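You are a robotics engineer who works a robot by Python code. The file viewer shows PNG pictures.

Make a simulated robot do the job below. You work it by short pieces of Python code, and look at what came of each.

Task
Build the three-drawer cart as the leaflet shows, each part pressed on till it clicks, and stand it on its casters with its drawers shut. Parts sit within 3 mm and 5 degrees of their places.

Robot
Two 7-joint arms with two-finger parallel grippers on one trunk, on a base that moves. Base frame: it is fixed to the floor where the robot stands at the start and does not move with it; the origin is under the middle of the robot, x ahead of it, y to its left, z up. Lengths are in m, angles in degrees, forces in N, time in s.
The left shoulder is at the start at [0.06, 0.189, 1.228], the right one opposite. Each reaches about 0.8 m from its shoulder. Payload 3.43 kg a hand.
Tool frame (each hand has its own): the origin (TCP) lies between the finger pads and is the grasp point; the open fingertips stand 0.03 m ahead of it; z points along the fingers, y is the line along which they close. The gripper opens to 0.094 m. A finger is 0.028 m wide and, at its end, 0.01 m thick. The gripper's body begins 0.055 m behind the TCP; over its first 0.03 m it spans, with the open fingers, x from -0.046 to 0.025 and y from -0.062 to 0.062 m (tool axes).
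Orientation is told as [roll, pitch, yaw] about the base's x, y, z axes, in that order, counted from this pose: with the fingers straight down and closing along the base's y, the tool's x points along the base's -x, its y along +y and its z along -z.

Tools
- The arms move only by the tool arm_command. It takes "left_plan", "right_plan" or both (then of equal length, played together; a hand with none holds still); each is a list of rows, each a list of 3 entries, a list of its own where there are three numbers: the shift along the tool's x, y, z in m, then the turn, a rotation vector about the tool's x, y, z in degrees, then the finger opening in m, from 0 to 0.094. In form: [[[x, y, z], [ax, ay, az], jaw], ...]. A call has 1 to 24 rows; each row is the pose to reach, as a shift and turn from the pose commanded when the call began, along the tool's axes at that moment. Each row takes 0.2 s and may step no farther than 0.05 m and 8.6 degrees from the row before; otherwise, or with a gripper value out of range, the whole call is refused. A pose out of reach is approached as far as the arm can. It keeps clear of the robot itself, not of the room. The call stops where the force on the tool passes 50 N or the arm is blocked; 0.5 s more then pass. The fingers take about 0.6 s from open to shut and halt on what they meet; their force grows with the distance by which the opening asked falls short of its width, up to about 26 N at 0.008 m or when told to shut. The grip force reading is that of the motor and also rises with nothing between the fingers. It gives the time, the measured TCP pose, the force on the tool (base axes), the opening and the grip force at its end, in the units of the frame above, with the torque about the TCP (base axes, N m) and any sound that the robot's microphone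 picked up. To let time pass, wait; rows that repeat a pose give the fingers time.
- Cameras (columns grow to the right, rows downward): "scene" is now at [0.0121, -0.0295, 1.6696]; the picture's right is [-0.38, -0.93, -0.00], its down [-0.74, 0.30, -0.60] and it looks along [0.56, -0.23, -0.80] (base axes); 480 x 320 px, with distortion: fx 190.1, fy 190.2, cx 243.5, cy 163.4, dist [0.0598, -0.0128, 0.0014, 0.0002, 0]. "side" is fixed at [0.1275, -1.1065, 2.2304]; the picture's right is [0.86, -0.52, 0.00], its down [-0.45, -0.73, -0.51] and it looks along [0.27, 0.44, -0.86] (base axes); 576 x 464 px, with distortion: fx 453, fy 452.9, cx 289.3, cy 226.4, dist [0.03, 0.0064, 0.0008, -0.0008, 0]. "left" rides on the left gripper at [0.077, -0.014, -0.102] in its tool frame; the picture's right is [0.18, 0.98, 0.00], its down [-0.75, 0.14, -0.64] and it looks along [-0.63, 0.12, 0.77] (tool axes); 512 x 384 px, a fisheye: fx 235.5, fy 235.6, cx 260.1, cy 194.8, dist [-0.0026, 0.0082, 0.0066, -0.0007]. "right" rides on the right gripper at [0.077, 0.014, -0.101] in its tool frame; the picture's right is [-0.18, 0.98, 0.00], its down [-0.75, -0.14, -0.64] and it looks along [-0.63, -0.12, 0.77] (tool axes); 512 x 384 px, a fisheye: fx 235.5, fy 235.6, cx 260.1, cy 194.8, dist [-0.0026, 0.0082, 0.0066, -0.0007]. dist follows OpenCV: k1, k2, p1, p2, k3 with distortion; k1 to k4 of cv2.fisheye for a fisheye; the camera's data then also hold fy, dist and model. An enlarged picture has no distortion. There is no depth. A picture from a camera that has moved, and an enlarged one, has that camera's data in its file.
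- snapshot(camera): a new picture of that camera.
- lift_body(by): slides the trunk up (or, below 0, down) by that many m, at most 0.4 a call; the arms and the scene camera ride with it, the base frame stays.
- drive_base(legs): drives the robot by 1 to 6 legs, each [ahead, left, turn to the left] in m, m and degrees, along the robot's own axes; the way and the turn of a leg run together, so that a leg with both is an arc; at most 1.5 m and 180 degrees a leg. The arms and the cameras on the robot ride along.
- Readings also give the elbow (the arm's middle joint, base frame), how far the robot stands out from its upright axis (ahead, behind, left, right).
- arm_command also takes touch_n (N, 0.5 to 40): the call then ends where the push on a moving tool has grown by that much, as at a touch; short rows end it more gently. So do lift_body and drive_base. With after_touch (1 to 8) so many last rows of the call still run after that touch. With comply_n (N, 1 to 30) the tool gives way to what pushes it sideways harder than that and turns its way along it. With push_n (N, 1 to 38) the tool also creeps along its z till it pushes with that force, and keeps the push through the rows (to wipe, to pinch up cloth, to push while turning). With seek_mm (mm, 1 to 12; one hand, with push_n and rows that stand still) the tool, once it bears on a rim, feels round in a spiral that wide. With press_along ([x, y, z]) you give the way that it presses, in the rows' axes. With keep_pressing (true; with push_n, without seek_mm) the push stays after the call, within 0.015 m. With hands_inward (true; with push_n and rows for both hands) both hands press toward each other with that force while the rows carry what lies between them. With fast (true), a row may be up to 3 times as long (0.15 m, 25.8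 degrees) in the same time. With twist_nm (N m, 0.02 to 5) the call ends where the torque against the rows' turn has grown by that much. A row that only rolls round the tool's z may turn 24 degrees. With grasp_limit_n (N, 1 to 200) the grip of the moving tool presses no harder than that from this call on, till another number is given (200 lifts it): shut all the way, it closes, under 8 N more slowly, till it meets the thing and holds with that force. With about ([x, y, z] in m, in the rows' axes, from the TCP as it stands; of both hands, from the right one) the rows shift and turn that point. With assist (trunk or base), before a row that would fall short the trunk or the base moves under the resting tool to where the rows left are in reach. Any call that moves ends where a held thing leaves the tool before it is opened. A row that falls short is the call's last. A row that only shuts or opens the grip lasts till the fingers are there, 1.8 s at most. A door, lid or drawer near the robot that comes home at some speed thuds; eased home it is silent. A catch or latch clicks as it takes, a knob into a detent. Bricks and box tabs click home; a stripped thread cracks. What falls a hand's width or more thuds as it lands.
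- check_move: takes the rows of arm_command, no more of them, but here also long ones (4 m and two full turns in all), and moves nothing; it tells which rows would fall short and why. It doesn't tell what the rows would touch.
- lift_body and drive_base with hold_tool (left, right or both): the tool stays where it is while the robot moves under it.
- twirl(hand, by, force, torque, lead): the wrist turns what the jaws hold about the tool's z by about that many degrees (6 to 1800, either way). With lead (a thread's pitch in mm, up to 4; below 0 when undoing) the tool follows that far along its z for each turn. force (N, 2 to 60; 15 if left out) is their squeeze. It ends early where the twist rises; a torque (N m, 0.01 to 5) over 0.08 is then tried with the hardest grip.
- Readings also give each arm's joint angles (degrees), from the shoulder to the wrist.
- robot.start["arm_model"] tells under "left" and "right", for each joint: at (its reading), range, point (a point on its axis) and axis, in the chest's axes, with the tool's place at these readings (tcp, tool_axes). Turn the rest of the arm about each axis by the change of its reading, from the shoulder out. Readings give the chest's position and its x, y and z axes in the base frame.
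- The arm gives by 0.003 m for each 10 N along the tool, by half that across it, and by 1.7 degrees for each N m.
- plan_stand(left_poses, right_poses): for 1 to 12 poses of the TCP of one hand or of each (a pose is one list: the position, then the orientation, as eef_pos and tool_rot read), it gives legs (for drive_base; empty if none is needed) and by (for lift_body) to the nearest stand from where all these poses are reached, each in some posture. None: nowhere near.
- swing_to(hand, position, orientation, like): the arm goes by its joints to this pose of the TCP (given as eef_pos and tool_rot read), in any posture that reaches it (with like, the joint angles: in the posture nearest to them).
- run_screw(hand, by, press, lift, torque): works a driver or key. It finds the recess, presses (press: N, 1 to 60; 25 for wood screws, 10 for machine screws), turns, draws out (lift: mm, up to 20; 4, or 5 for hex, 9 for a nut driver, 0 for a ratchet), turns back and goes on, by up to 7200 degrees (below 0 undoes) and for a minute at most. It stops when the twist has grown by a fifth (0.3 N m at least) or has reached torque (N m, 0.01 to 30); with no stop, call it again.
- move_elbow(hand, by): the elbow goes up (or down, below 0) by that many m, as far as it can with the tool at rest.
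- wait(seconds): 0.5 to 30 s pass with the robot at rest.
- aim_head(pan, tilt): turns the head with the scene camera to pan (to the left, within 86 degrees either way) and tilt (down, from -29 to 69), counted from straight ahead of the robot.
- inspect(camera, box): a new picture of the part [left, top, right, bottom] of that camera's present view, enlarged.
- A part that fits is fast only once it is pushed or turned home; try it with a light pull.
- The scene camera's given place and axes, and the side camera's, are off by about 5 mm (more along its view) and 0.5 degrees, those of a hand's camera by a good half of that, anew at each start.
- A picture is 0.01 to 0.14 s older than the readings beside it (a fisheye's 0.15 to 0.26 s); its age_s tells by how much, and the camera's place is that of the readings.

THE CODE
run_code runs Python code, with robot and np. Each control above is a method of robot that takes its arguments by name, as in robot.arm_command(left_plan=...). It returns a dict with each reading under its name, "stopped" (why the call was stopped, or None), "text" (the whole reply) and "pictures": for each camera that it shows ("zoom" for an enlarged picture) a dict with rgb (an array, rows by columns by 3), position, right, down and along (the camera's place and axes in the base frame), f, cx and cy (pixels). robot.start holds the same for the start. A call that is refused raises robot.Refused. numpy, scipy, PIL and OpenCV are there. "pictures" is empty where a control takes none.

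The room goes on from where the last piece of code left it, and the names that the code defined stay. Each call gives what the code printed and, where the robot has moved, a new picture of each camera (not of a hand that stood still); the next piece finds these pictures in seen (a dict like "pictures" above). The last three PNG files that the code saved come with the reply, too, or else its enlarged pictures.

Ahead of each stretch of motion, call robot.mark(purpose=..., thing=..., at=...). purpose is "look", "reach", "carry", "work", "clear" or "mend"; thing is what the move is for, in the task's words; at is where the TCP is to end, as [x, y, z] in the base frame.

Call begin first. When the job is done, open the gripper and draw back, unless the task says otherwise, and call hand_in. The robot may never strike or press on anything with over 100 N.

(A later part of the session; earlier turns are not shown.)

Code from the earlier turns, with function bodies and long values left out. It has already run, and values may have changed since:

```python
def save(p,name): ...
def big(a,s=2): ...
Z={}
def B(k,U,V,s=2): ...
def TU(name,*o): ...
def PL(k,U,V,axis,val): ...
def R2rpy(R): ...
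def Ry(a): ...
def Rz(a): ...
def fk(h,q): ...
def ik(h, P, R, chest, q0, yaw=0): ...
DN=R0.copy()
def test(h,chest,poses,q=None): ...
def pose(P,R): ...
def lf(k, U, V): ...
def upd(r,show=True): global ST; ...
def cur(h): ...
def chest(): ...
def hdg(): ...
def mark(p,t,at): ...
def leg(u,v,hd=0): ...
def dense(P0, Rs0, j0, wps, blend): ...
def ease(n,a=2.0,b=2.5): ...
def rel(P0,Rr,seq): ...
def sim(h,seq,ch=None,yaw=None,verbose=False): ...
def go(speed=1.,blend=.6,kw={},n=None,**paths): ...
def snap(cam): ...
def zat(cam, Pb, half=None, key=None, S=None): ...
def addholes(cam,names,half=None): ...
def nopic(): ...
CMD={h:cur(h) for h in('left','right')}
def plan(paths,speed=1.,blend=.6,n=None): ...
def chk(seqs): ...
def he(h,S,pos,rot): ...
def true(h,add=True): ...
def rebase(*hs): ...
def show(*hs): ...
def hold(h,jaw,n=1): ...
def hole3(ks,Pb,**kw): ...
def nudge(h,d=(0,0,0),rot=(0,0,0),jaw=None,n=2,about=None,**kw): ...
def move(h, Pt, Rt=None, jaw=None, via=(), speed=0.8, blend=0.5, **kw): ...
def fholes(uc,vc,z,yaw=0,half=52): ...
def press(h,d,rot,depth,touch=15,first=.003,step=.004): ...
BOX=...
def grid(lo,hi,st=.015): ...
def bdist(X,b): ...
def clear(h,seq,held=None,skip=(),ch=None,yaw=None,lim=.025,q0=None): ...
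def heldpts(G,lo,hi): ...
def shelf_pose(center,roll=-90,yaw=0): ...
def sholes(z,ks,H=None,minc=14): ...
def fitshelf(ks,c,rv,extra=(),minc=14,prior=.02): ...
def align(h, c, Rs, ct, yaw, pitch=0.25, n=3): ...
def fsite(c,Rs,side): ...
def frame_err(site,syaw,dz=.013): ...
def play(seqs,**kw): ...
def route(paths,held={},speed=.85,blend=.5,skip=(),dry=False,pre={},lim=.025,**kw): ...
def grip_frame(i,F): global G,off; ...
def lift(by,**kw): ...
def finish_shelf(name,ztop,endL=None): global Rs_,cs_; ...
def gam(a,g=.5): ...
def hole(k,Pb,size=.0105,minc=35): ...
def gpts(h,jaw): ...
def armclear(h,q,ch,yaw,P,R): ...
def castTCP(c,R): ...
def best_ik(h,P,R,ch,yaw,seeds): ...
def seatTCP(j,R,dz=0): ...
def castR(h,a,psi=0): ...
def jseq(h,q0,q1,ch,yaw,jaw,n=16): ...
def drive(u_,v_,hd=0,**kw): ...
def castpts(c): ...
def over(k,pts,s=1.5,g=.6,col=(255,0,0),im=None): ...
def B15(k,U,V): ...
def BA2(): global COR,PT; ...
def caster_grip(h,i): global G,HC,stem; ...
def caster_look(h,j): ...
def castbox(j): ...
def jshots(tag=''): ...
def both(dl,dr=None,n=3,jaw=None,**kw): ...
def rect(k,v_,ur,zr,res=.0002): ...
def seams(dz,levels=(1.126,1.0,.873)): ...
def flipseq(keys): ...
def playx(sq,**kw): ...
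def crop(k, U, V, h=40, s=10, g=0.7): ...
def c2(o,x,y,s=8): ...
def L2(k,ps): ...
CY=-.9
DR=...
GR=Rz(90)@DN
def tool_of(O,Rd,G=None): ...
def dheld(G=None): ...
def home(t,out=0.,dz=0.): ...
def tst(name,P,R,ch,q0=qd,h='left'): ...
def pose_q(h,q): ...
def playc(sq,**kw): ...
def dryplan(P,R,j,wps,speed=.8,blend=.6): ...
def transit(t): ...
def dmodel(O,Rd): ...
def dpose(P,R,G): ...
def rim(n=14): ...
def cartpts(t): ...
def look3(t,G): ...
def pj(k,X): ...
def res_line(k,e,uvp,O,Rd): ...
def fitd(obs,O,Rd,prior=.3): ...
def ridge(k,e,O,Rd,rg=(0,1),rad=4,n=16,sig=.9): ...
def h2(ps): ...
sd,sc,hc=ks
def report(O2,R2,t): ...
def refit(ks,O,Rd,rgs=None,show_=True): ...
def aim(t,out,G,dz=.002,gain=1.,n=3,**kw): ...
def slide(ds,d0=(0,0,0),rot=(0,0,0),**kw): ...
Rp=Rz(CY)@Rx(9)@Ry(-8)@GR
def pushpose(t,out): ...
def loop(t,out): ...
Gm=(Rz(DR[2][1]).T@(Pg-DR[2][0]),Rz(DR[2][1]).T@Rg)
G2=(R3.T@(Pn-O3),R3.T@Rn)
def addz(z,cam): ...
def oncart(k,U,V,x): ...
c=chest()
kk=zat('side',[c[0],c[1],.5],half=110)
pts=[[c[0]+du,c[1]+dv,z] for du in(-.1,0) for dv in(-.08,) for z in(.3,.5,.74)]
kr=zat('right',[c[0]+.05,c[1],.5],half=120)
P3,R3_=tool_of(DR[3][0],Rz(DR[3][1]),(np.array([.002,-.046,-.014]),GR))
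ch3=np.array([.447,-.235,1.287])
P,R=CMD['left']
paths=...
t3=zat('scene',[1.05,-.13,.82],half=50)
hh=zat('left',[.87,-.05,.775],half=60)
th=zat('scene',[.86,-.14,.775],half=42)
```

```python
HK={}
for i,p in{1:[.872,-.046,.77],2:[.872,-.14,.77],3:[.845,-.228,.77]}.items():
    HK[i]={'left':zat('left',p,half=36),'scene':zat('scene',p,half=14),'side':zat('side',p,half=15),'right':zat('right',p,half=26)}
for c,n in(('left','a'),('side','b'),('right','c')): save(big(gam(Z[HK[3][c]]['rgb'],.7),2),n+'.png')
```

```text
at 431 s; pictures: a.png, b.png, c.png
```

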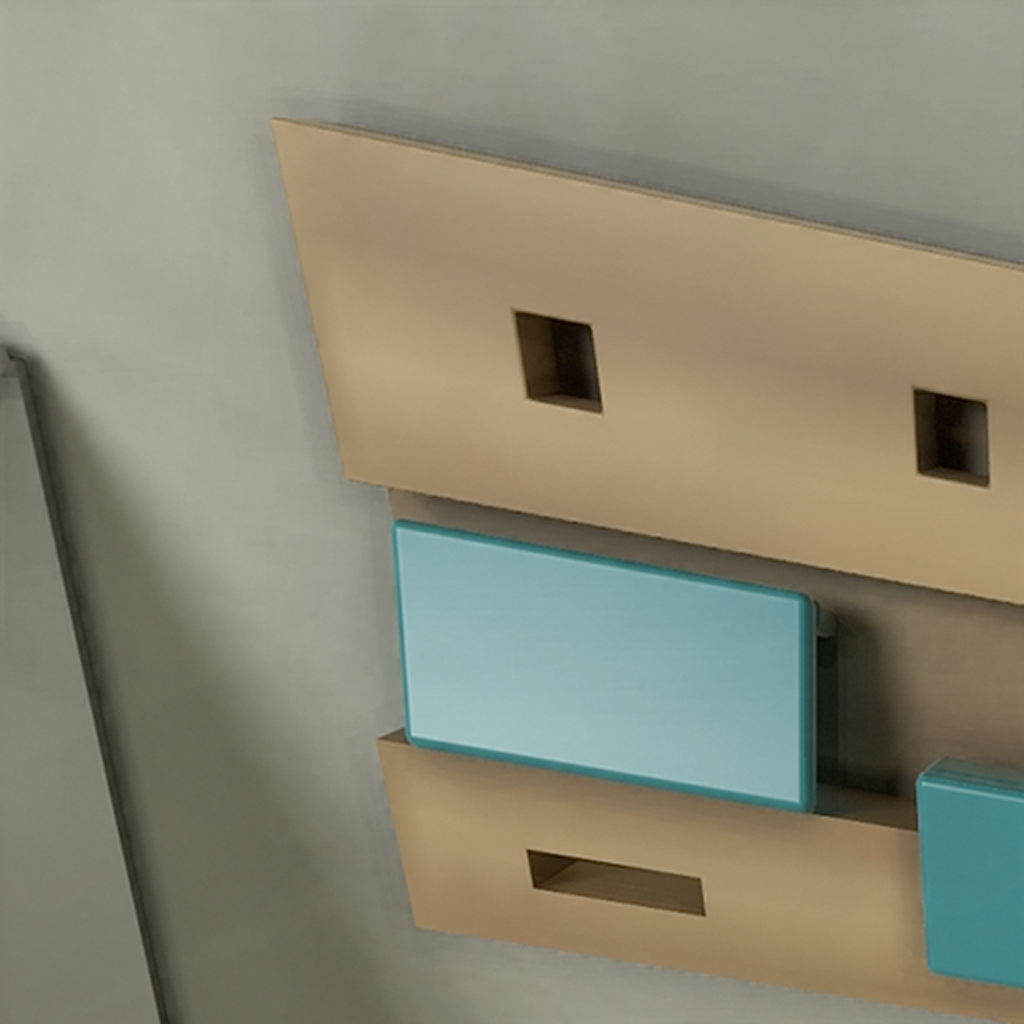

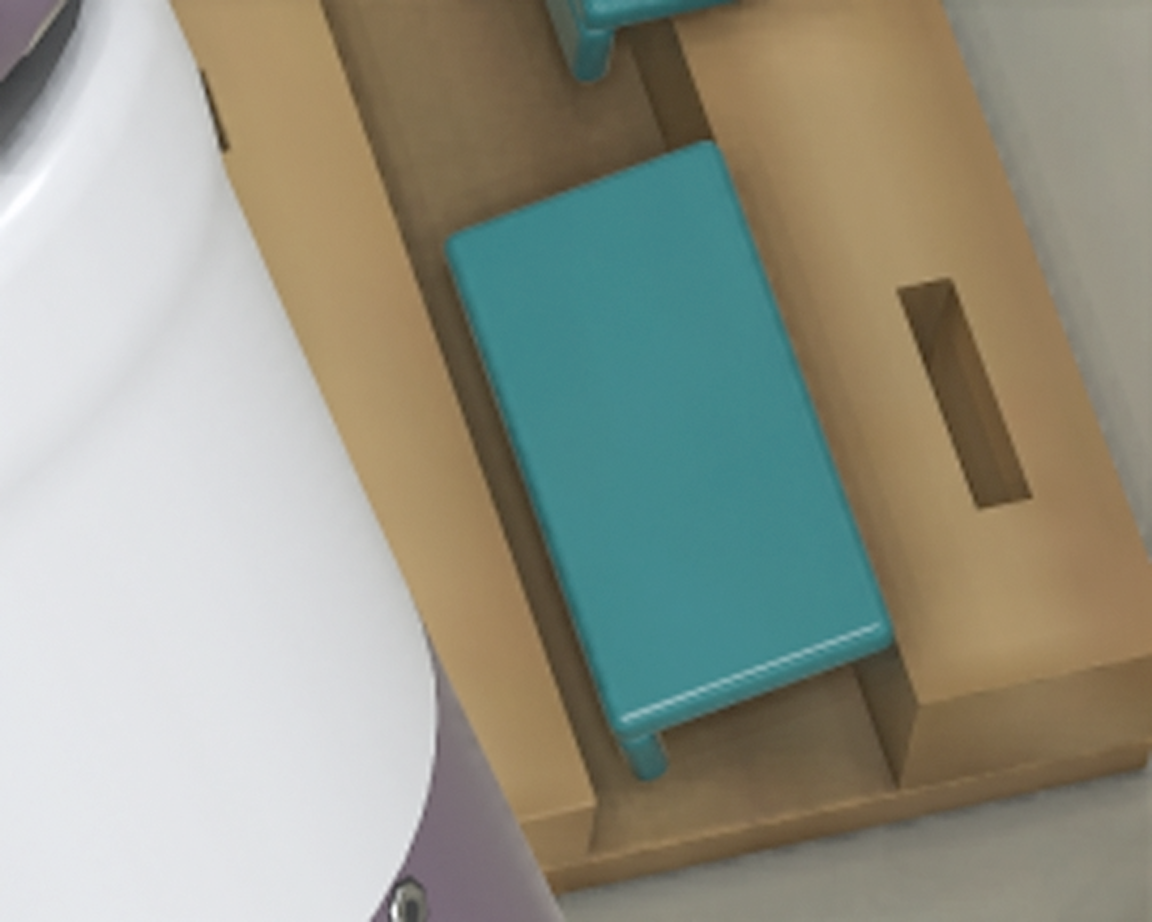

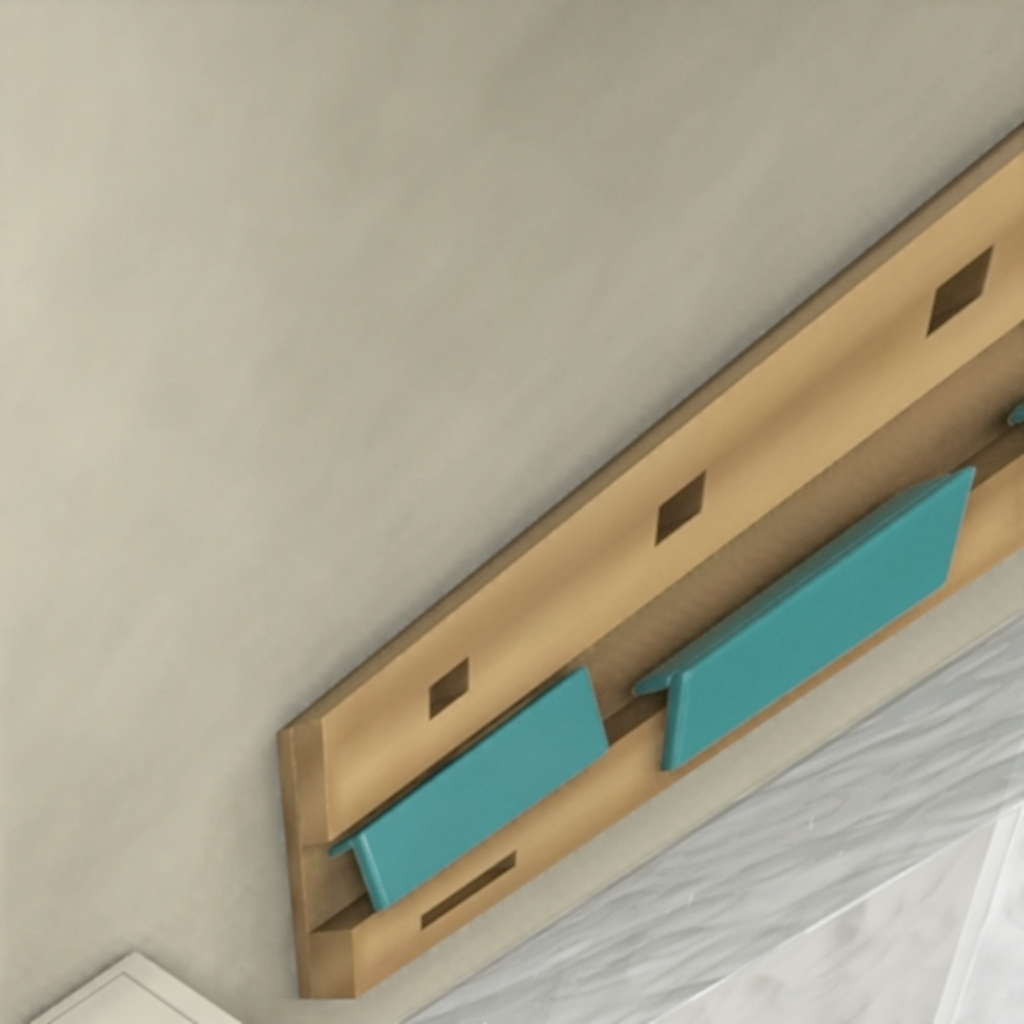

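```python
def half(k,g=.7): return gam(Z[k]['rgb'],g)
save(np.hstack([big(half(HK[1]['left']),2),big(half(HK[2]['left']),2)]),'a.png')
save(np.hstack([big(half(HK[1]['side']),2),big(half(HK[2]['side']),2)]),'b.png')
save(np.hstack([big(half(HK[1]['right']),2),big(half(HK[2]['right']),2)]),'c.png')
```

```text
at 431 s; pictures: none, as the robot has not moved
```

```python
for c,n in(('left','a'),('side','b'),('right','c')): save(big(half(HK[1][c]),2),n+'.png')
```

```text
at 431 s; pictures: a.png, b.png, c.png
```

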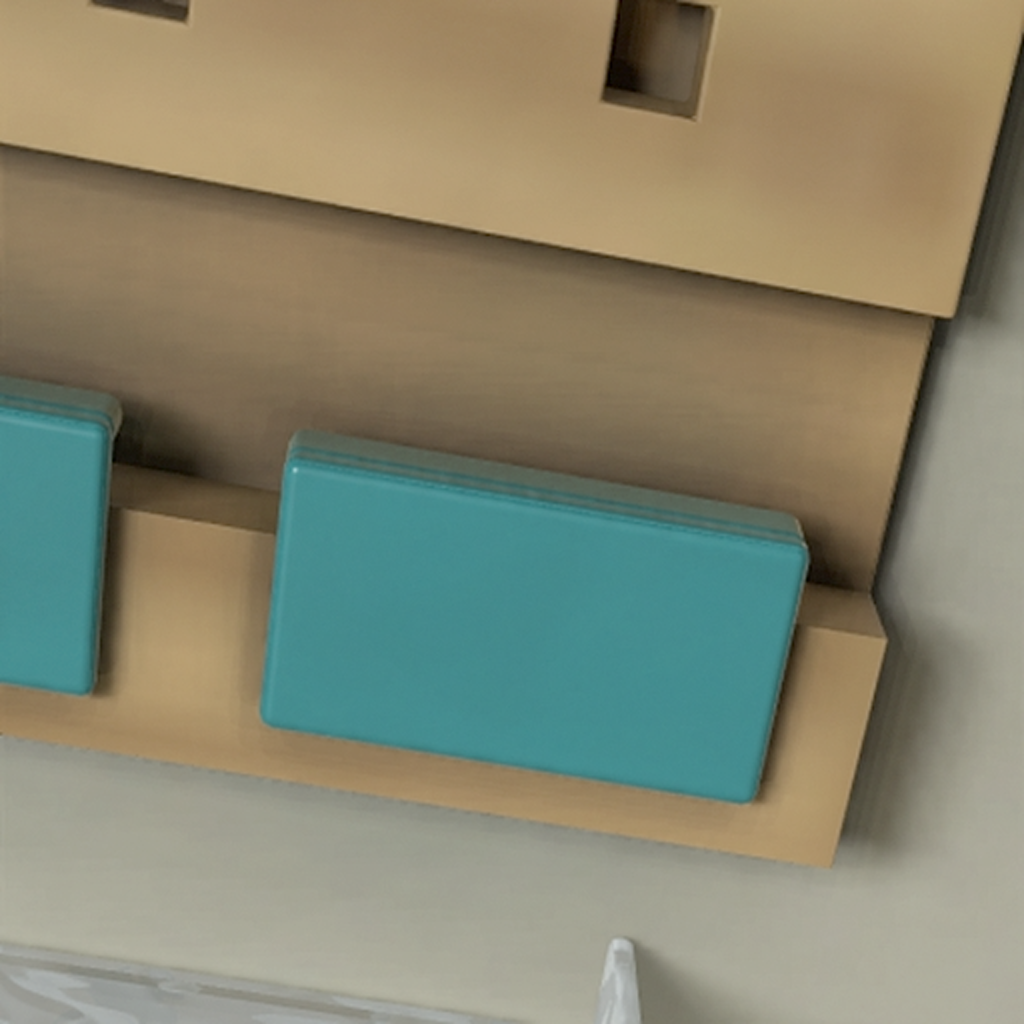

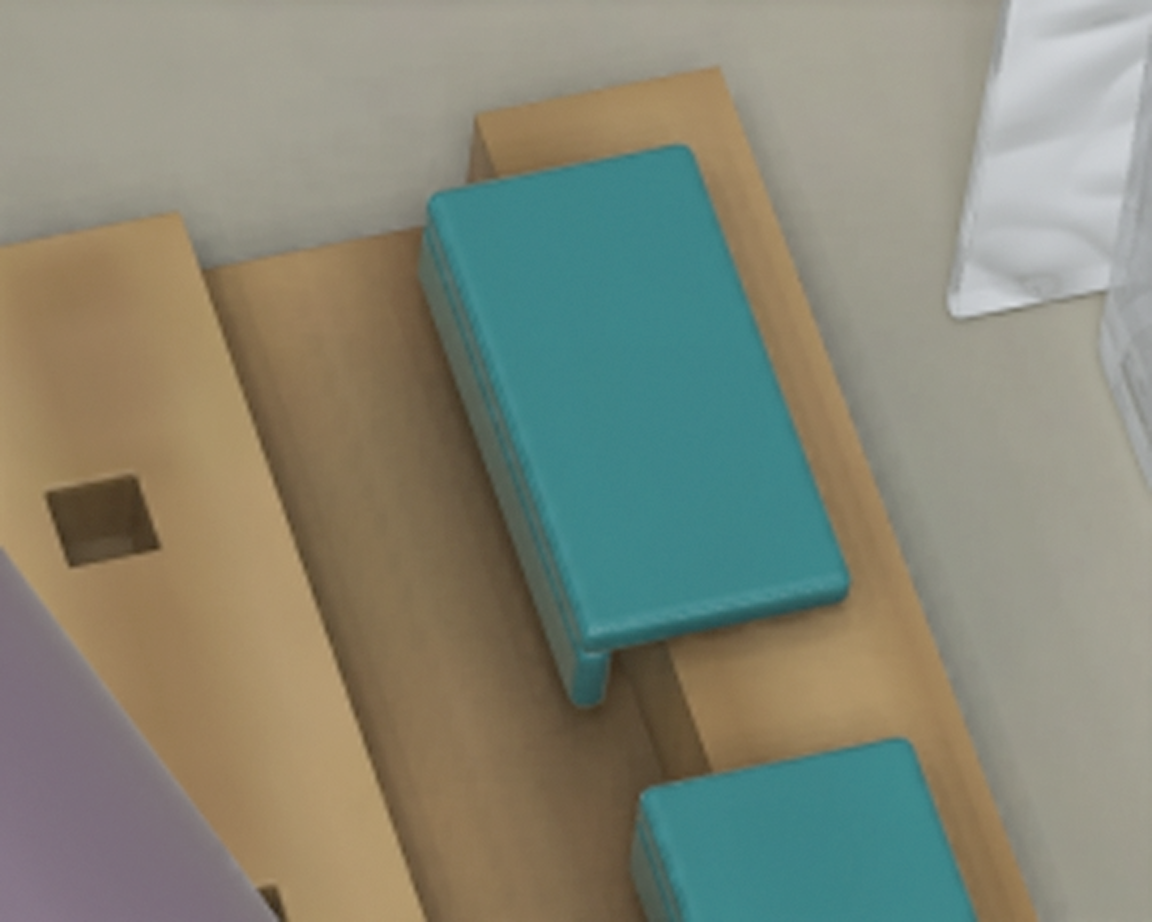

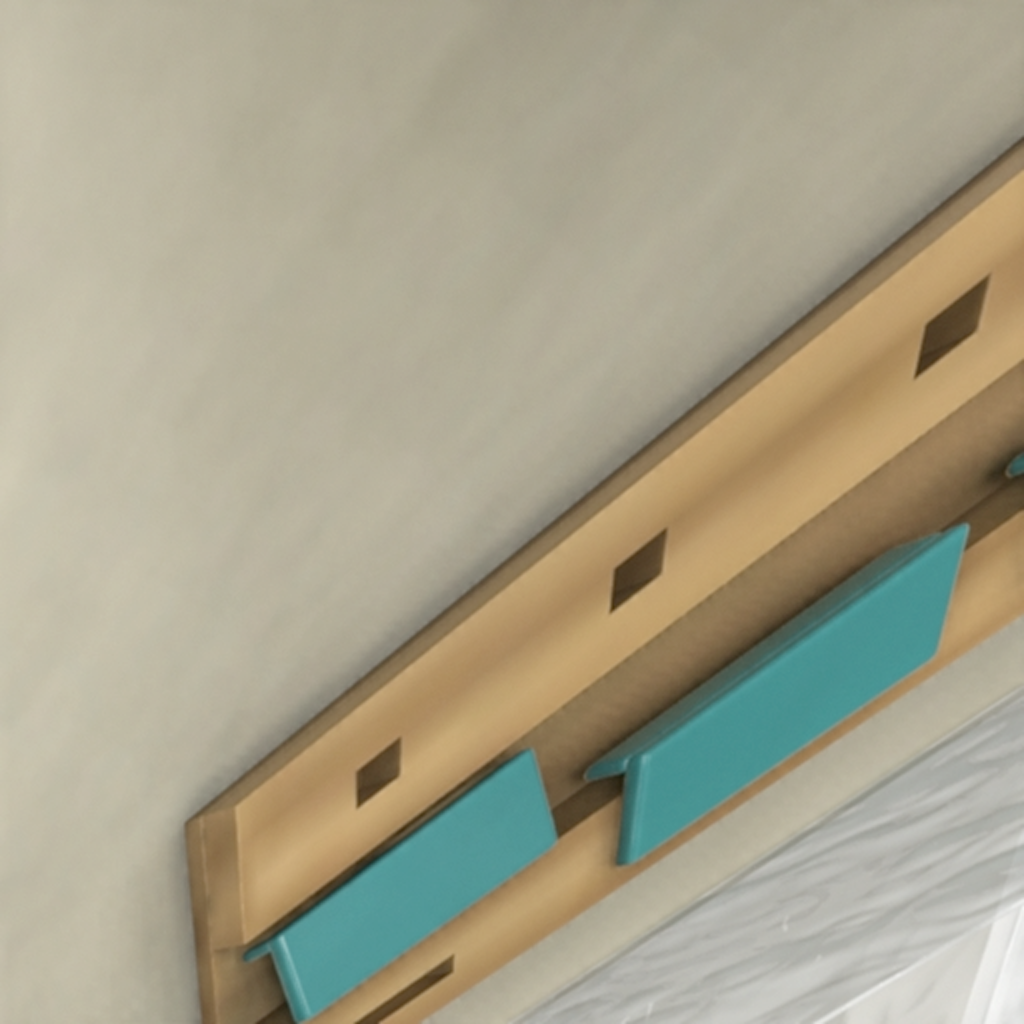

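```python
for c,n in(('left','a'),('side','b'),('right','c')): save(big(half(HK[2][c]),2),n+'.png')
```

```text
at 431 s; pictures: a.png, b.png, c.png
```

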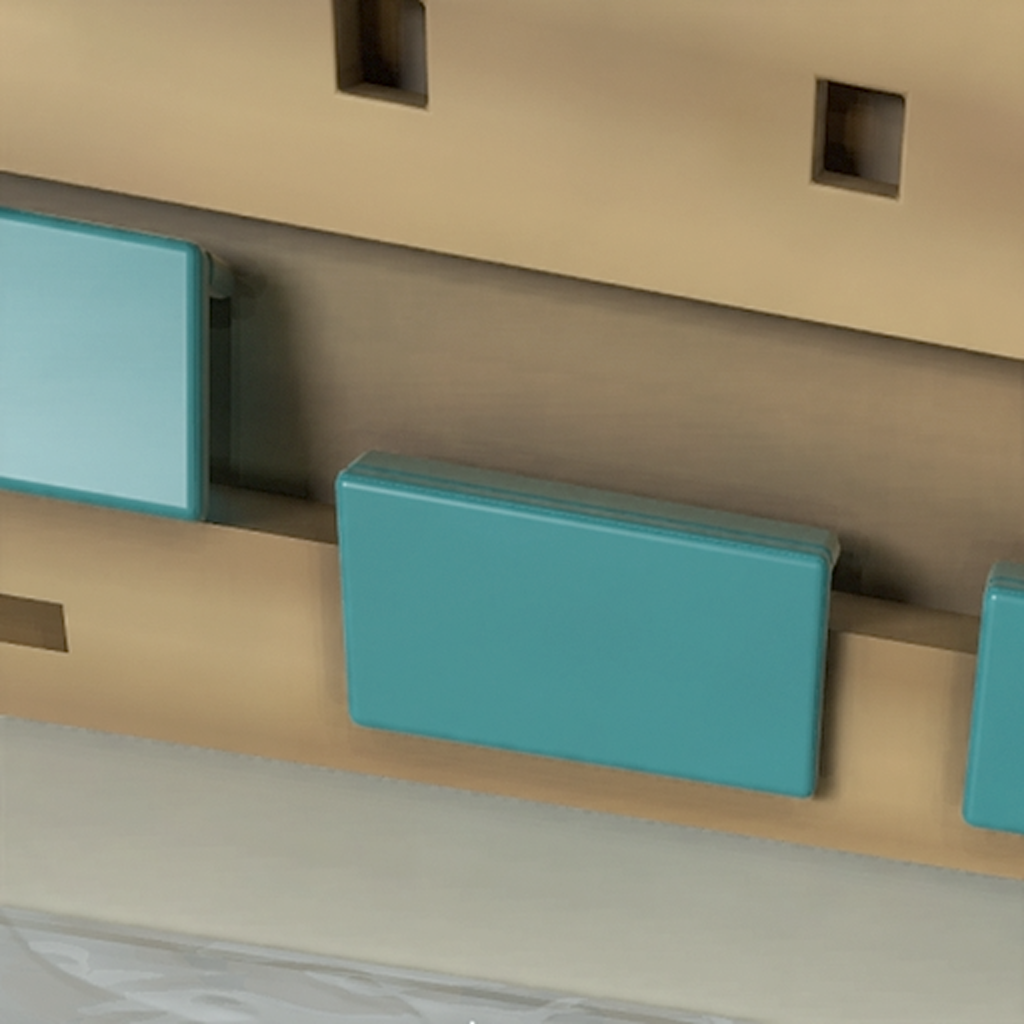

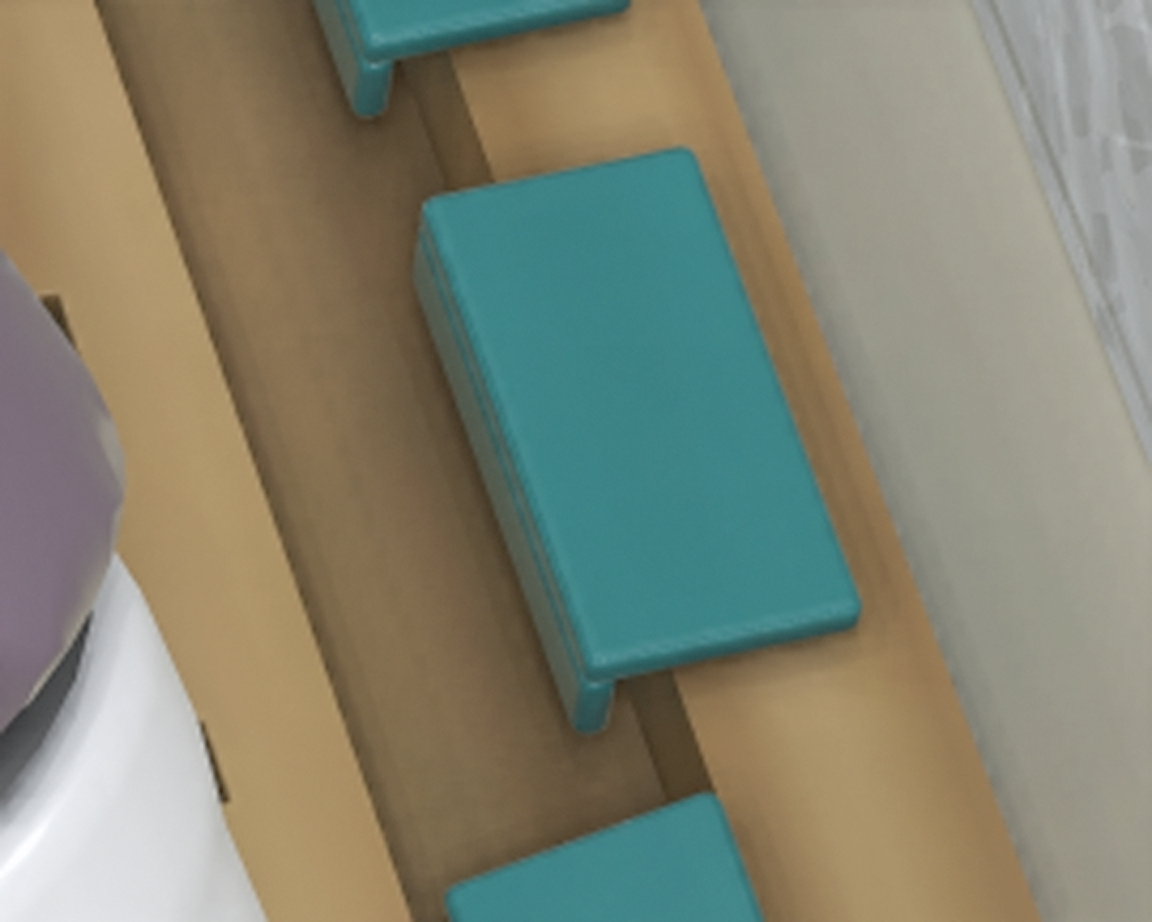

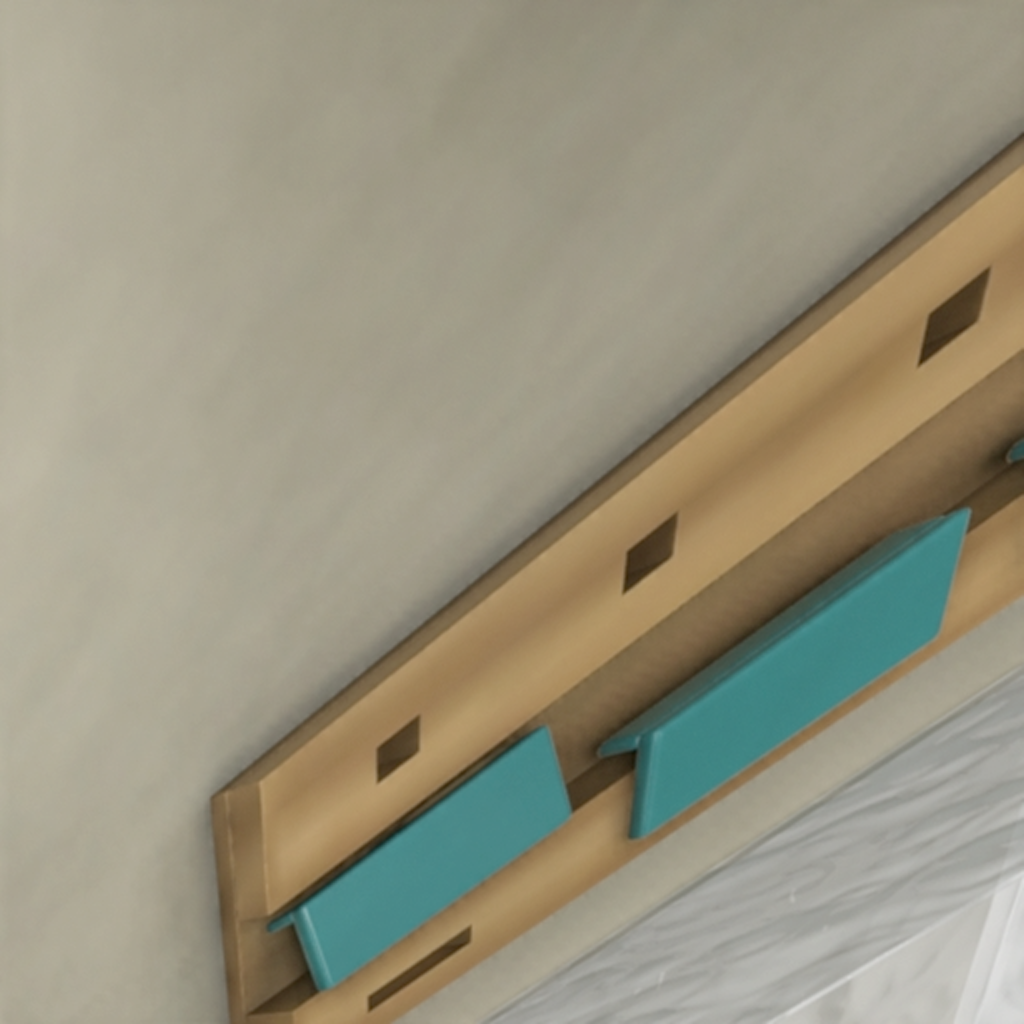

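```python
pk={1:([(292,466),(804,545),(752,798),(265,722)],[(588,640),(431,198),(688,148),(846,580)]),
    2:([(340,480),(826,560),(810,793),(355,720)],[(590,667),(426,205),(690,151),(857,607)]),
    3:([(396,523),(808,598),(808,806),(409,742)],[(618,722),(449,241),(713,144),(887,627)])}
HC={}
for i,(l,s) in pk.items():
    HC[i]=np.array([TU('h%d'%i,B(HK[i]['left'],*a),B(HK[i]['side'],*b)) for a,b in zip(l,s)])
    X=HC[i]; ax=(X[2]+X[3]-X[0]-X[1])/2; ay=(X[1]+X[2]-X[0]-X[3])/2
    print('  centre',X.mean(0),'depth',np.linalg.norm(ax).round(4),'len',np.linalg.norm(ay).round(4),'pitch up',np.degrees(np.arcsin(ax[2]/np.linalg.norm(ax))).round(1),'yaw',np.degrees(np.arctan2(-ay[0],ay[1])).round(2),'roll',np.degrees(np.arcsin(ay[2]/np.linalg.norm(ay))).round(2))
TU('block near L',B(HK[1]['left'],885,638),B(HK[1]['side'],478,115)); TU('block far L',B(HK[1]['left'],831,866),B(HK[1]['side'],720,68))
TU('front block far L',B(HK[1]['left'],951,317),B(HK[1]['side'],180,212))
TU('block near R',B(HK[3]['left'],378,739),B(HK[3]['side'],918,703)); TU('front block far R',B(HK[3]['left'],347,479),B(HK[3]['side'],595,803))
for a,b in[((527,849),(978,507)),((700,877),(897,288)),((706,915),(950,278)),((534,888),(1032,497))]: TU('slot',B(HK[3]['left'],*a),B(HK[3]['side'],*b))
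print('floor',PL(HK[3]['side'],900,787,0,.8663),PL(HK[3]['side'],900,787,1,-.272))
print('lip bottom h2',PL(HK[2]['side'],590,733,1,HC[2][0,1]),'plate bottom',PL(HK[2]['side'],858,626,1,HC[2][3,1]))
```

```text
h1 [ 0.863  -0.0763  0.7754] [0.0001, 0.0001]
h1 [ 0.862  -0.0069  0.7775] [0.0005, 0.0005]
h1 [ 0.8969 -0.0062  0.776 ] [0.0005, 0.0005]
h1 [ 0.8965 -0.0763  0.7771] [0.0001, 0.0001]
  centre [ 0.8796 -0.0414  0.7765] depth 0.0341 len 0.0697 pitch up 0.1 yaw 0.24 roll 0.43
h2 [ 0.8625 -0.1711  0.7761] [0.0002, 0.0002]
h2 [ 0.8624 -0.1009  0.7761] [0.0002, 0.0002]
h2 [ 0.8965 -0.1012  0.7762] [0.0005, 0.0005]
h2 [ 0.8963 -0.1708  0.7764] [0.0003, 0.0003]
  centre [ 0.8794 -0.136   0.7762] depth 0.034 len 0.0699 pitch up 0.4 yaw -0.07 roll -0.1
h3 [ 0.8386 -0.2616  0.7658] [0.0002, 0.0002]
h3 [ 0.8388 -0.1919  0.7653] [0.0002, 0.0002]
h3 [ 0.871  -0.192   0.7754] [0.0005, 0.0005]
h3 [ 0.871  -0.2621  0.776 ] [0.0001, 0.0001]
  centre [ 0.8549 -0.2269  0.7706] depth 0.0339 len 0.0699 pitch up 17.4 yaw -0.07 roll -0.49
block near L [0.8733 0.0078 0.7725] [0.0004, 0.0004]
block far L [0.9061 0.0082 0.7716] [0.0003, 0.0003]
front block far L [0.8341 0.0078 0.7644] [0.0001, 0.0001]
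block near R [ 0.8729 -0.2702  0.7708] [0.0002, 0.0002]
front block far R [ 0.8337 -0.27    0.7627] [0.0, 0.0]
slot [ 0.8878 -0.2465  0.7716] [0.0003, 0.0003]
slot [ 0.8878 -0.2148  0.7716] [0.0004, 0.0004]
slot [ 0.8947 -0.2148  0.7711] [0.0003, 0.0003]
slot [ 0.8947 -0.2466  0.7713] [0.0002, 0.0002]
floor [ 0.8663 -0.2826  0.7748] [ 0.8724 -0.272   0.7537]
lip bottom h2 [ 0.864  -0.1711  0.7602] plate bottom [ 0.8973 -0.1708  0.7719]
at 431 s; pictures: none, as the robot has not moved
```

```python
paths={'left':[(P3+[-.02,0,.11],R3_,.034),(P3+[0,0,.06],R3_,.034),(P3,R3_,.034)]}
r=route(paths,speed=.8,blend=.5,skip=['d3'],lim=.04)
a=zat('left',P3,half=130); save(over(a,rim()@Rz(DR[3][1]).T+DR[3][0],2,.9),'a.png')
kl=zat('side',[.95,-.33,.92],half=50); kl2=zat('scene',[.95,-.33,.92],half=40); save(big(half(kl),2),'b.png'); save(big(half(kl2),2),'c.png')
```

```text
clear left 10 rows; ik 0.0 end q [ 5. 92.  9. 37. -0. 42. -4.] min|q6| 24.0 max dq 9.0 {}
 check: every row is in reach
t=433.7 stopped: None | 
  off left [-1.1 -0.9  0.3] [-0.05  0.05  0.07]
  left [ 1.0058 -0.0189  0.8358] rpy [-0.   0.   0.1] F [0.5 0.9 0.2] T [-0.01 -0.    0.  ] w 0.035 g 0.1 q [5, 90, 12, 37, 0, 41, -4]
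at 434 s; pictures: scene, left, side, a.png, b.png, c.png
```

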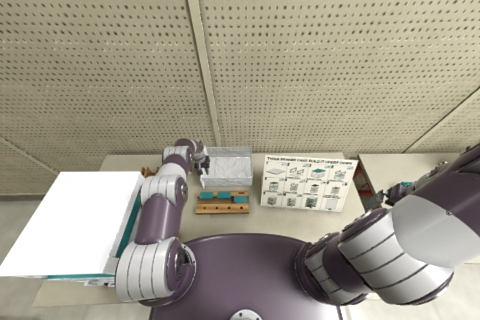

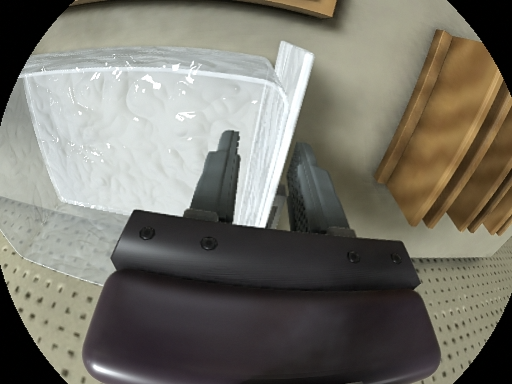

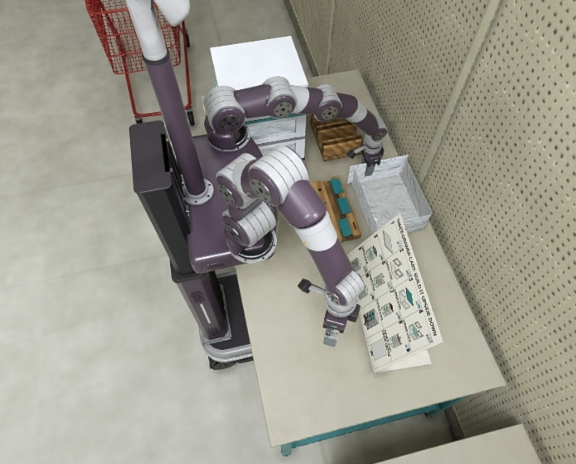

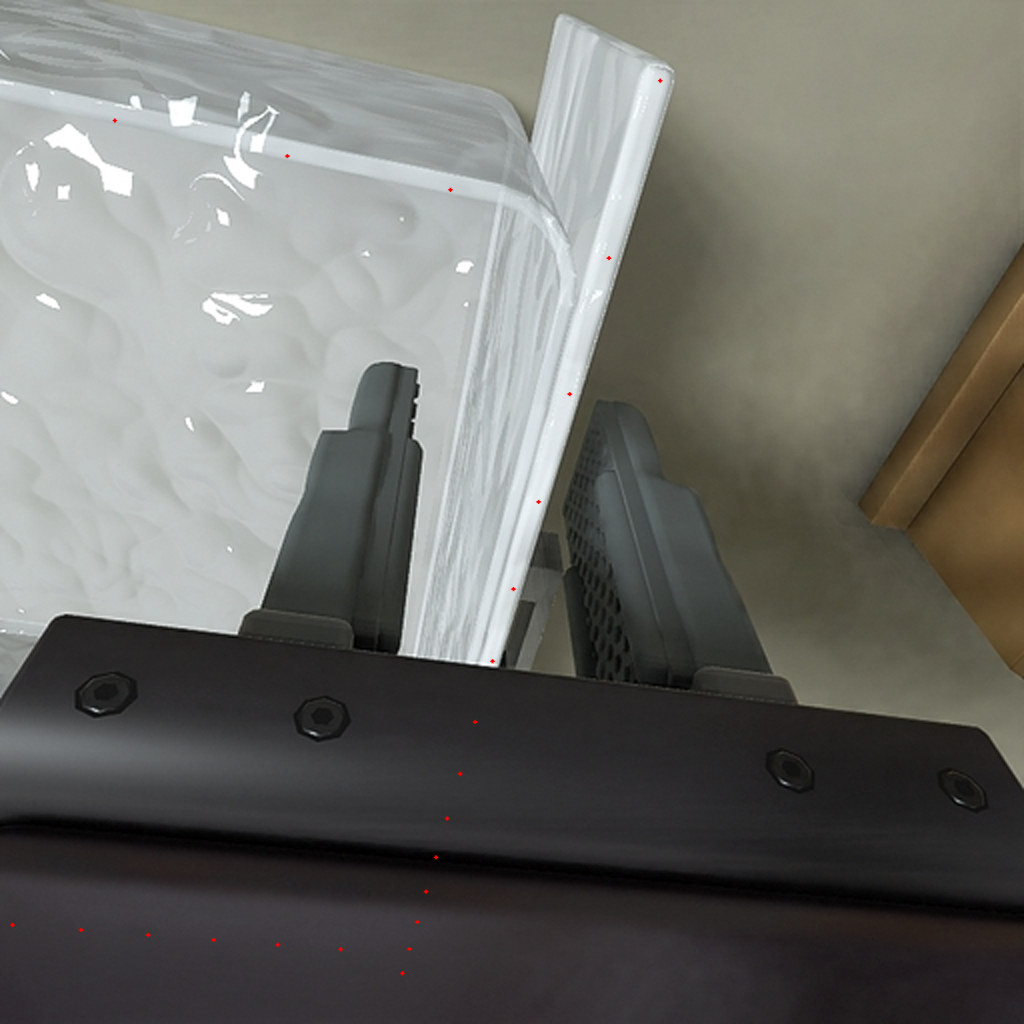

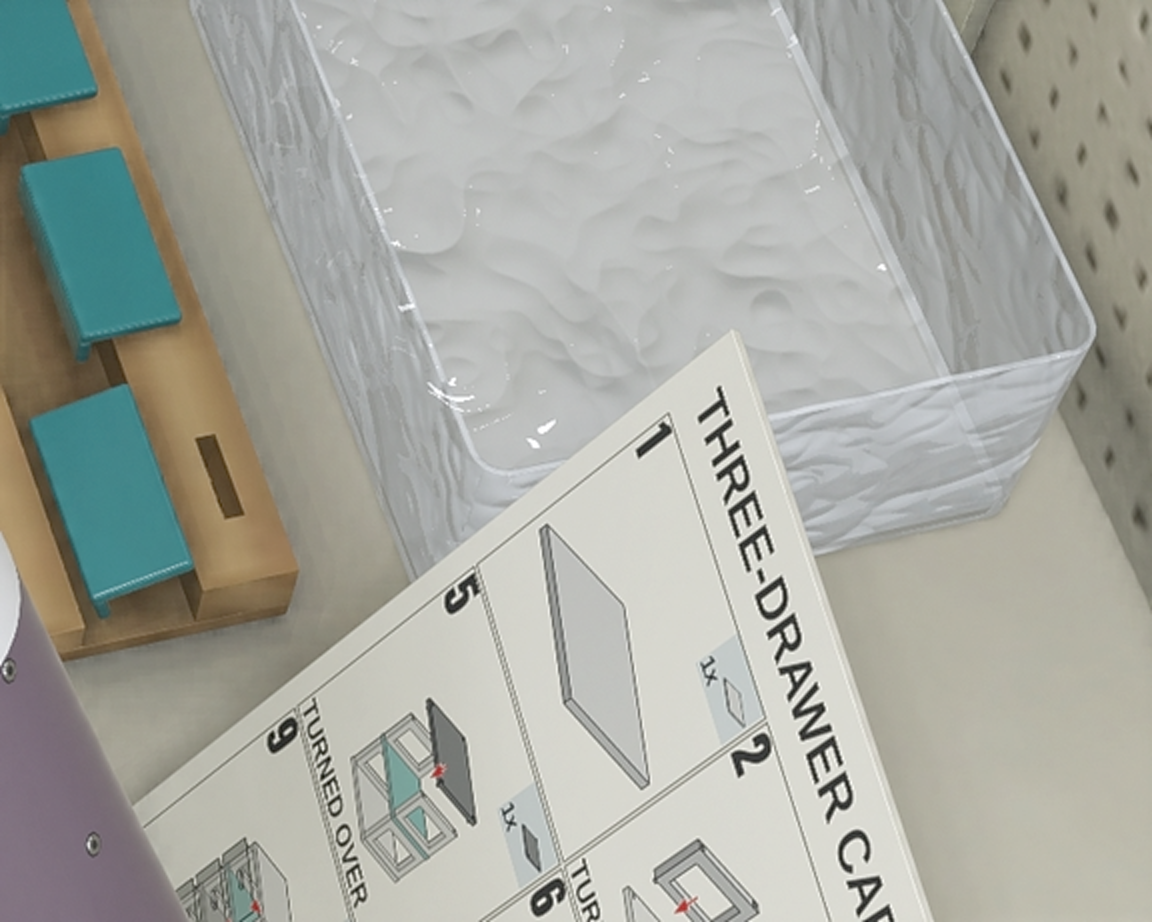

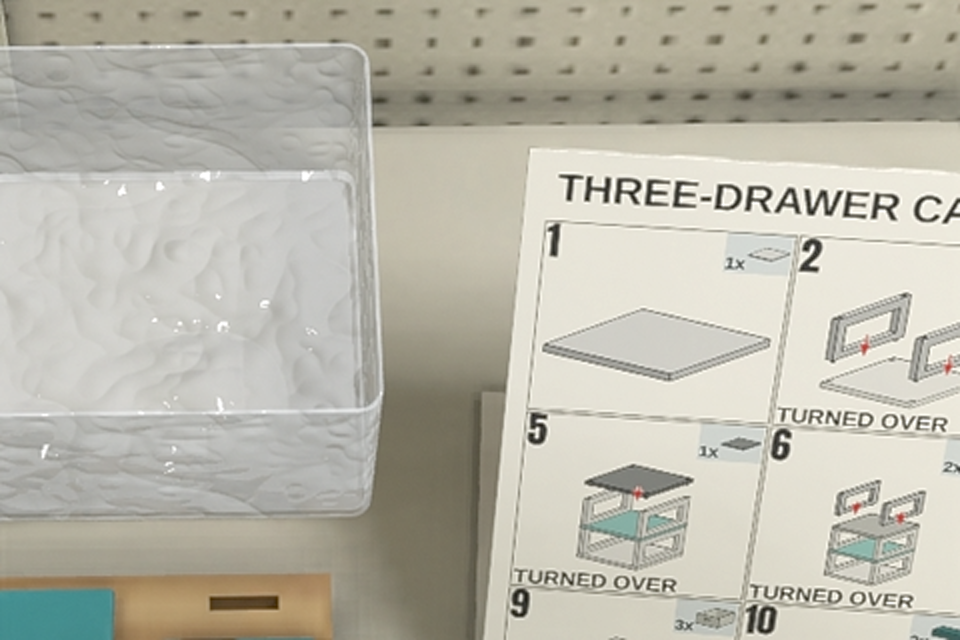

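```python
TU('leaflet corner',B(kl,733,331),B(kl2,529,149))
P,R=CMD['left']; Pt=P+[.0005,0,0]
r=play({'left':[(Pt,R,.02),(Pt,R,0.)]}); show('left')
Pg,Rg=true('left',False); Gm3=(Rz(DR[3][1]).T@(Pg-DR[3][0]),Rz(DR[3][1]).T@Rg); print(Gm3[0],R2rpy(Gm3[1]))
G3=(Gm3[0]+(G2[0]-Gm[0]),G2[1]); BOX.pop('d3')
mark('carry','third drawer',tool_of(home(2,.085),Rz(CY),G3)[0])
P,R=CMD['left']
paths={'left':[(P+[-.006,0,.04],R,0.),(P+[-.04,0,.12],R,0.),(np.array([.82,-.025,1.075]),R,0.)]}
r=route(paths,held={'left':dheld(G3)},speed=.7,blend=.6,lim=.045,skip=['table'])
if not r['stopped']: r=lift(.124); show('left')
```

```text
leaflet corner [ 0.975  -0.3457  1.0053] [0.0001, 0.0001]
t=434.6 stopped: None | 
  off left [-2.5  0.2 -0. ] [-0.17  0.06 -0.09]
  left [ 1.0046 -0.0181  0.8356] rpy [-0.2  0.1 -0.1] F [ 0.6 -0.8  0.6] T [-0.04  0.04 -0.06] w 0.0113 g 25.7 q [5, 90, 11, 37, 0, 42, -4]
[ 0.0021 -0.0483 -0.0139] [-0.1859  0.0696 89.9337]
 clear left 11 rows; ik 0.0 end q [  6.  16.  34. 106.   0.  23.  -5.] min|q6| 23.0 max dq 9.0 {('held', 'wall'): (0.022, 0), ('held', 'tray'): (0.021, 1), ('held', 'leaf0'): (0.038, 0), ('held', 'leaf1'): (0.037, 0), ('held', 'leaf2'): (0.036, 0), ('held', 'leaf3'): (0.036, 0), ('held', 'leaf4'): (0.035, 0), ('held', 'leaf5'): (0.035, 0), ('held', 'leaf6'): (0.034, 7), ('held', 'leaf7'): (0.033, 8), ('held', 'leaf8'): (0.032, 10), ('held', 'leaf9'): (0.031, 9)}
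 check: every row is in reach
t=437.2 stopped: None | 
  off left [-0.   1.2  0.7] [0.57 0.39 0.01]
  left [ 0.82   -0.0238  1.0757] rpy [0.5 0.4 0. ] F [ 0.1 -0.1 -2.4] T [ 0.28  0.11 -0.02] w 0.0113 g 26.0 q [6, 15, 36, 105, -1, 24, -4]
t=439.2 stopped: None | 
  chest [ 0.4324 -0.2419  1.4098]
  left [ 0.8204 -0.0247  1.1997] rpy [-0.2 -0.1  0.1] F [ 0.3 -0.9 -2.3] T [ 0.25  0.13 -0.01] w 0.0113 g 25.7 q [6, 15, 35, 106, 0, 24, -6]
at 439 s; pictures: scene, right, left, side
```

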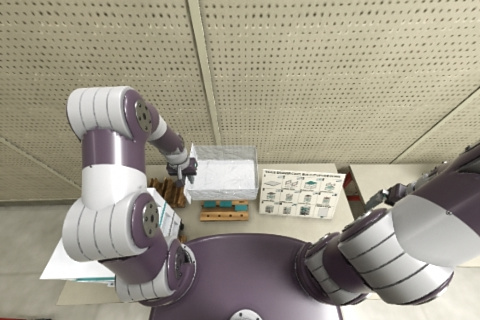

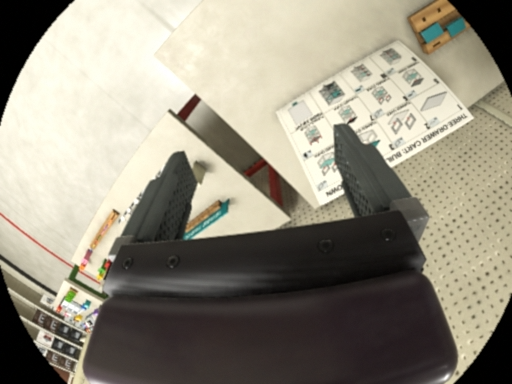

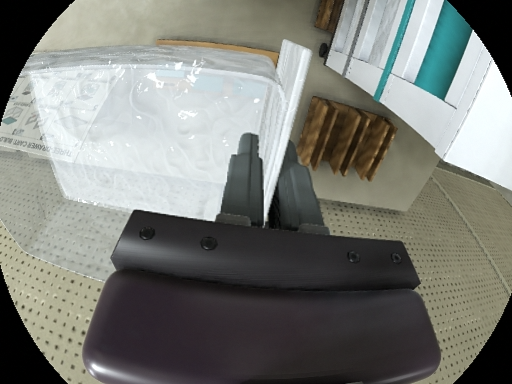

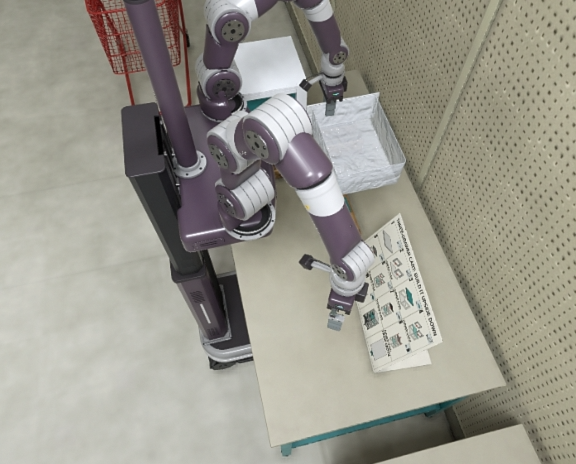

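```python
chS=np.array([.195,-.435,1.41])
Pst=np.array([.82,-.025,1.2])+np.r_[(chS-chest())[:2],0]
def w3(W_): return [(np.array([u_,v_,z_]),Rz(a)@GR,0.) for u_,v_,z_,a in W_]+[(*tool_of(home(2,.302,.002),Rz(CY),G3),0.)]
W3=[(.47,-.06,1.19,-62),(.33,.02,1.18,-45),(.165,.04,1.17,-22),(.155,.13,1.16,-5)]
sq=dryplan(Pst,DN,0.,w3(W3),.72)
q=clear('left',sq,dheld(G3),['table'],chS,0,.06,q0=[6,15,35,106,0,24,-6])
print([round(float(bdist(dheld(G3)@R.T+P,BOX['cart']).min()),3) for P,R,j in sq])
tst('end',*tool_of(home(2,.085),Rz(CY),G3),chS); tst('push',pushpose(2,0),Rp,chS)
def htool(C0,Rh,th,x=-.006,tipz=-.0135):
    # C0 centre of the handle's top; the lowest corner of the fingertip lies tipz under it
    R=Ry(-th)@DN; t=np.radians(th)
    tip=np.array([x,0,tipz+.014*np.sin(t)]); return np.array(C0)+Rh@(tip-R[:,2]*.031),Rh@R
for cz in(1.13,1.18,1.24):
    c_=[chS[0],chS[1],cz]; print(cz)
    tst('h1',*htool(HC[1].mean(0),np.eye(3),30),c_,[20,70,15,50,0,15,-20]); tst('h3',*htool(HC[3].mean(0),Ry(-17.4),30),c_,[0,70,15,50,0,15,0])
    for t in(0,1,2): tst('place%d'%t,*htool(home(t)+[-.0215,0,-.025],Rz(CY),30),c_,[78,50,20,70,50,45,-110])
```

```text
clear left 22 rows; ik 0.0 end q [ 98.  39.  27.  80.   3.  34. -11.] min|q6| 13.0 max dq 7.0 {('held', 'cart'): (0.011, 8), ('held', 'lugs'): (0.043, 21)}
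[0.281, 0.248, 0.21, 0.169, 0.129, 0.091, 0.06, 0.035, 0.011, 0.012, 0.028, 0.037, 0.044, 0.046, 0.041, 0.021, 0.026, 0.038, 0.044, 0.036, 0.024, 0.019]
end            [0.415 0.189 1.153] q [70. 47. 17. 80.  2. 34. 17.] err 0.0
push           [0.427 0.231 1.146] q [72. 49. 19. 75. 11. 26.  7.] err 0.0
1.13
h1             [ 0.858 -0.041  0.797] q [ 22.  78.  16.  36.  27.  25. -44.] err 0.0
h3             [ 0.828 -0.227  0.784] q [  3.  61.  33.  65.  -4. -26.   2.] err 0.0
place0         [0.455 0.234 0.909] q [  78.   50.   18.   69.   43.   46. -111.] err 0.0
place1         [0.455 0.234 1.034] q [  78.   49.  -12.   88.   37.   53. -101.] err 3.4
place2         [0.455 0.234 1.16 ] q [ 77.  34. -12.  90.  34.  53. -92.] err 25.3
1.18
h1             [ 0.858 -0.041  0.797] q [ 22.  91.   9.  29.  26.  25. -43.] err 0.0
h3             [ 0.828 -0.227  0.784] q [  3.  71.  32.  57.  -4. -27.   2.] err 0.0
place0         [0.455 0.234 0.909] q [  78.   56.   20.   65.   46.   43. -115.] err 0.0
place1         [0.455 0.234 1.034] q [  78.   42.   15.   72.   39.   52. -104.] err 0.0
place2         [0.455 0.234 1.16 ] q [ 78.  40. -12.  90.  35.  53. -96.] err 16.0
1.24
h1             [ 0.858 -0.041  0.797] q [ 22. 117. -12.  20.  23.  27. -39.] err 6.6
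h3             [ 0.828 -0.227  0.784] q [  3.  85.  27.  46.  -4. -26.   2.] err 0.0
place0         [0.455 0.234 0.909] q [  78.   65.   20.   59.   49.   41. -119.] err 0.0
place1         [0.455 0.234 1.034] q [  78.   48.   18.   70.   42.   47. -110.] err 0.0
place2         [0.455 0.234 1.16 ] q [  78.   47.  -12.   89.   37.   53. -100.] err 5.9
at 439 s; pictures: none, as the robot has not moved
```

```python
r=drive(.165,-.465,0); show('left')
W3=[(.48,-.13,1.20,-55),(.35,-.035,1.20,-36),(.15,.0,1.185,-18),(.152,.11,1.165,-4)]
sq=route({'left':w3(W3)},held={'left':dheld(G3)},speed=.72,blend=.6,lim=.05,dry=True,skip=['table'])
print([round(float(bdist(dheld(G3)@R.T+P,BOX['cart']).min()),3) for P,R,j in sq['left']])
```

```text
t=441.9 stopped: None | 
  chest [ 0.1751 -0.4638  1.4097] heading -0.58
  left [ 0.563  -0.244   1.2005] rpy [-0.  -0.1  0.1] F [ 0.4  0.1 -2.9] T [ 0.27  0.11 -0.01] w 0.0113 g 25.5 q [6, 15, 35, 106, 0, 24, -6]
 clear left 25 rows; ik 0.0 end q [96. 44. 24. 74.  2. 38. -8.] min|q6| 14.0 max dq 7.0 {('held', 'cart'): (0.019, 24), ('held', 'lugs'): (0.043, 24)}
 check: every row is in reach
[0.311, 0.286, 0.253, 0.22, 0.188, 0.156, 0.126, 0.098, 0.071, 0.044, 0.034, 0.051, 0.059, 0.065, 0.068, 0.066, 0.061, 0.044, 0.041, 0.047, 0.052, 0.047, 0.034, 0.024, 0.019]
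at 442 s; pictures: scene, right, left, side
```

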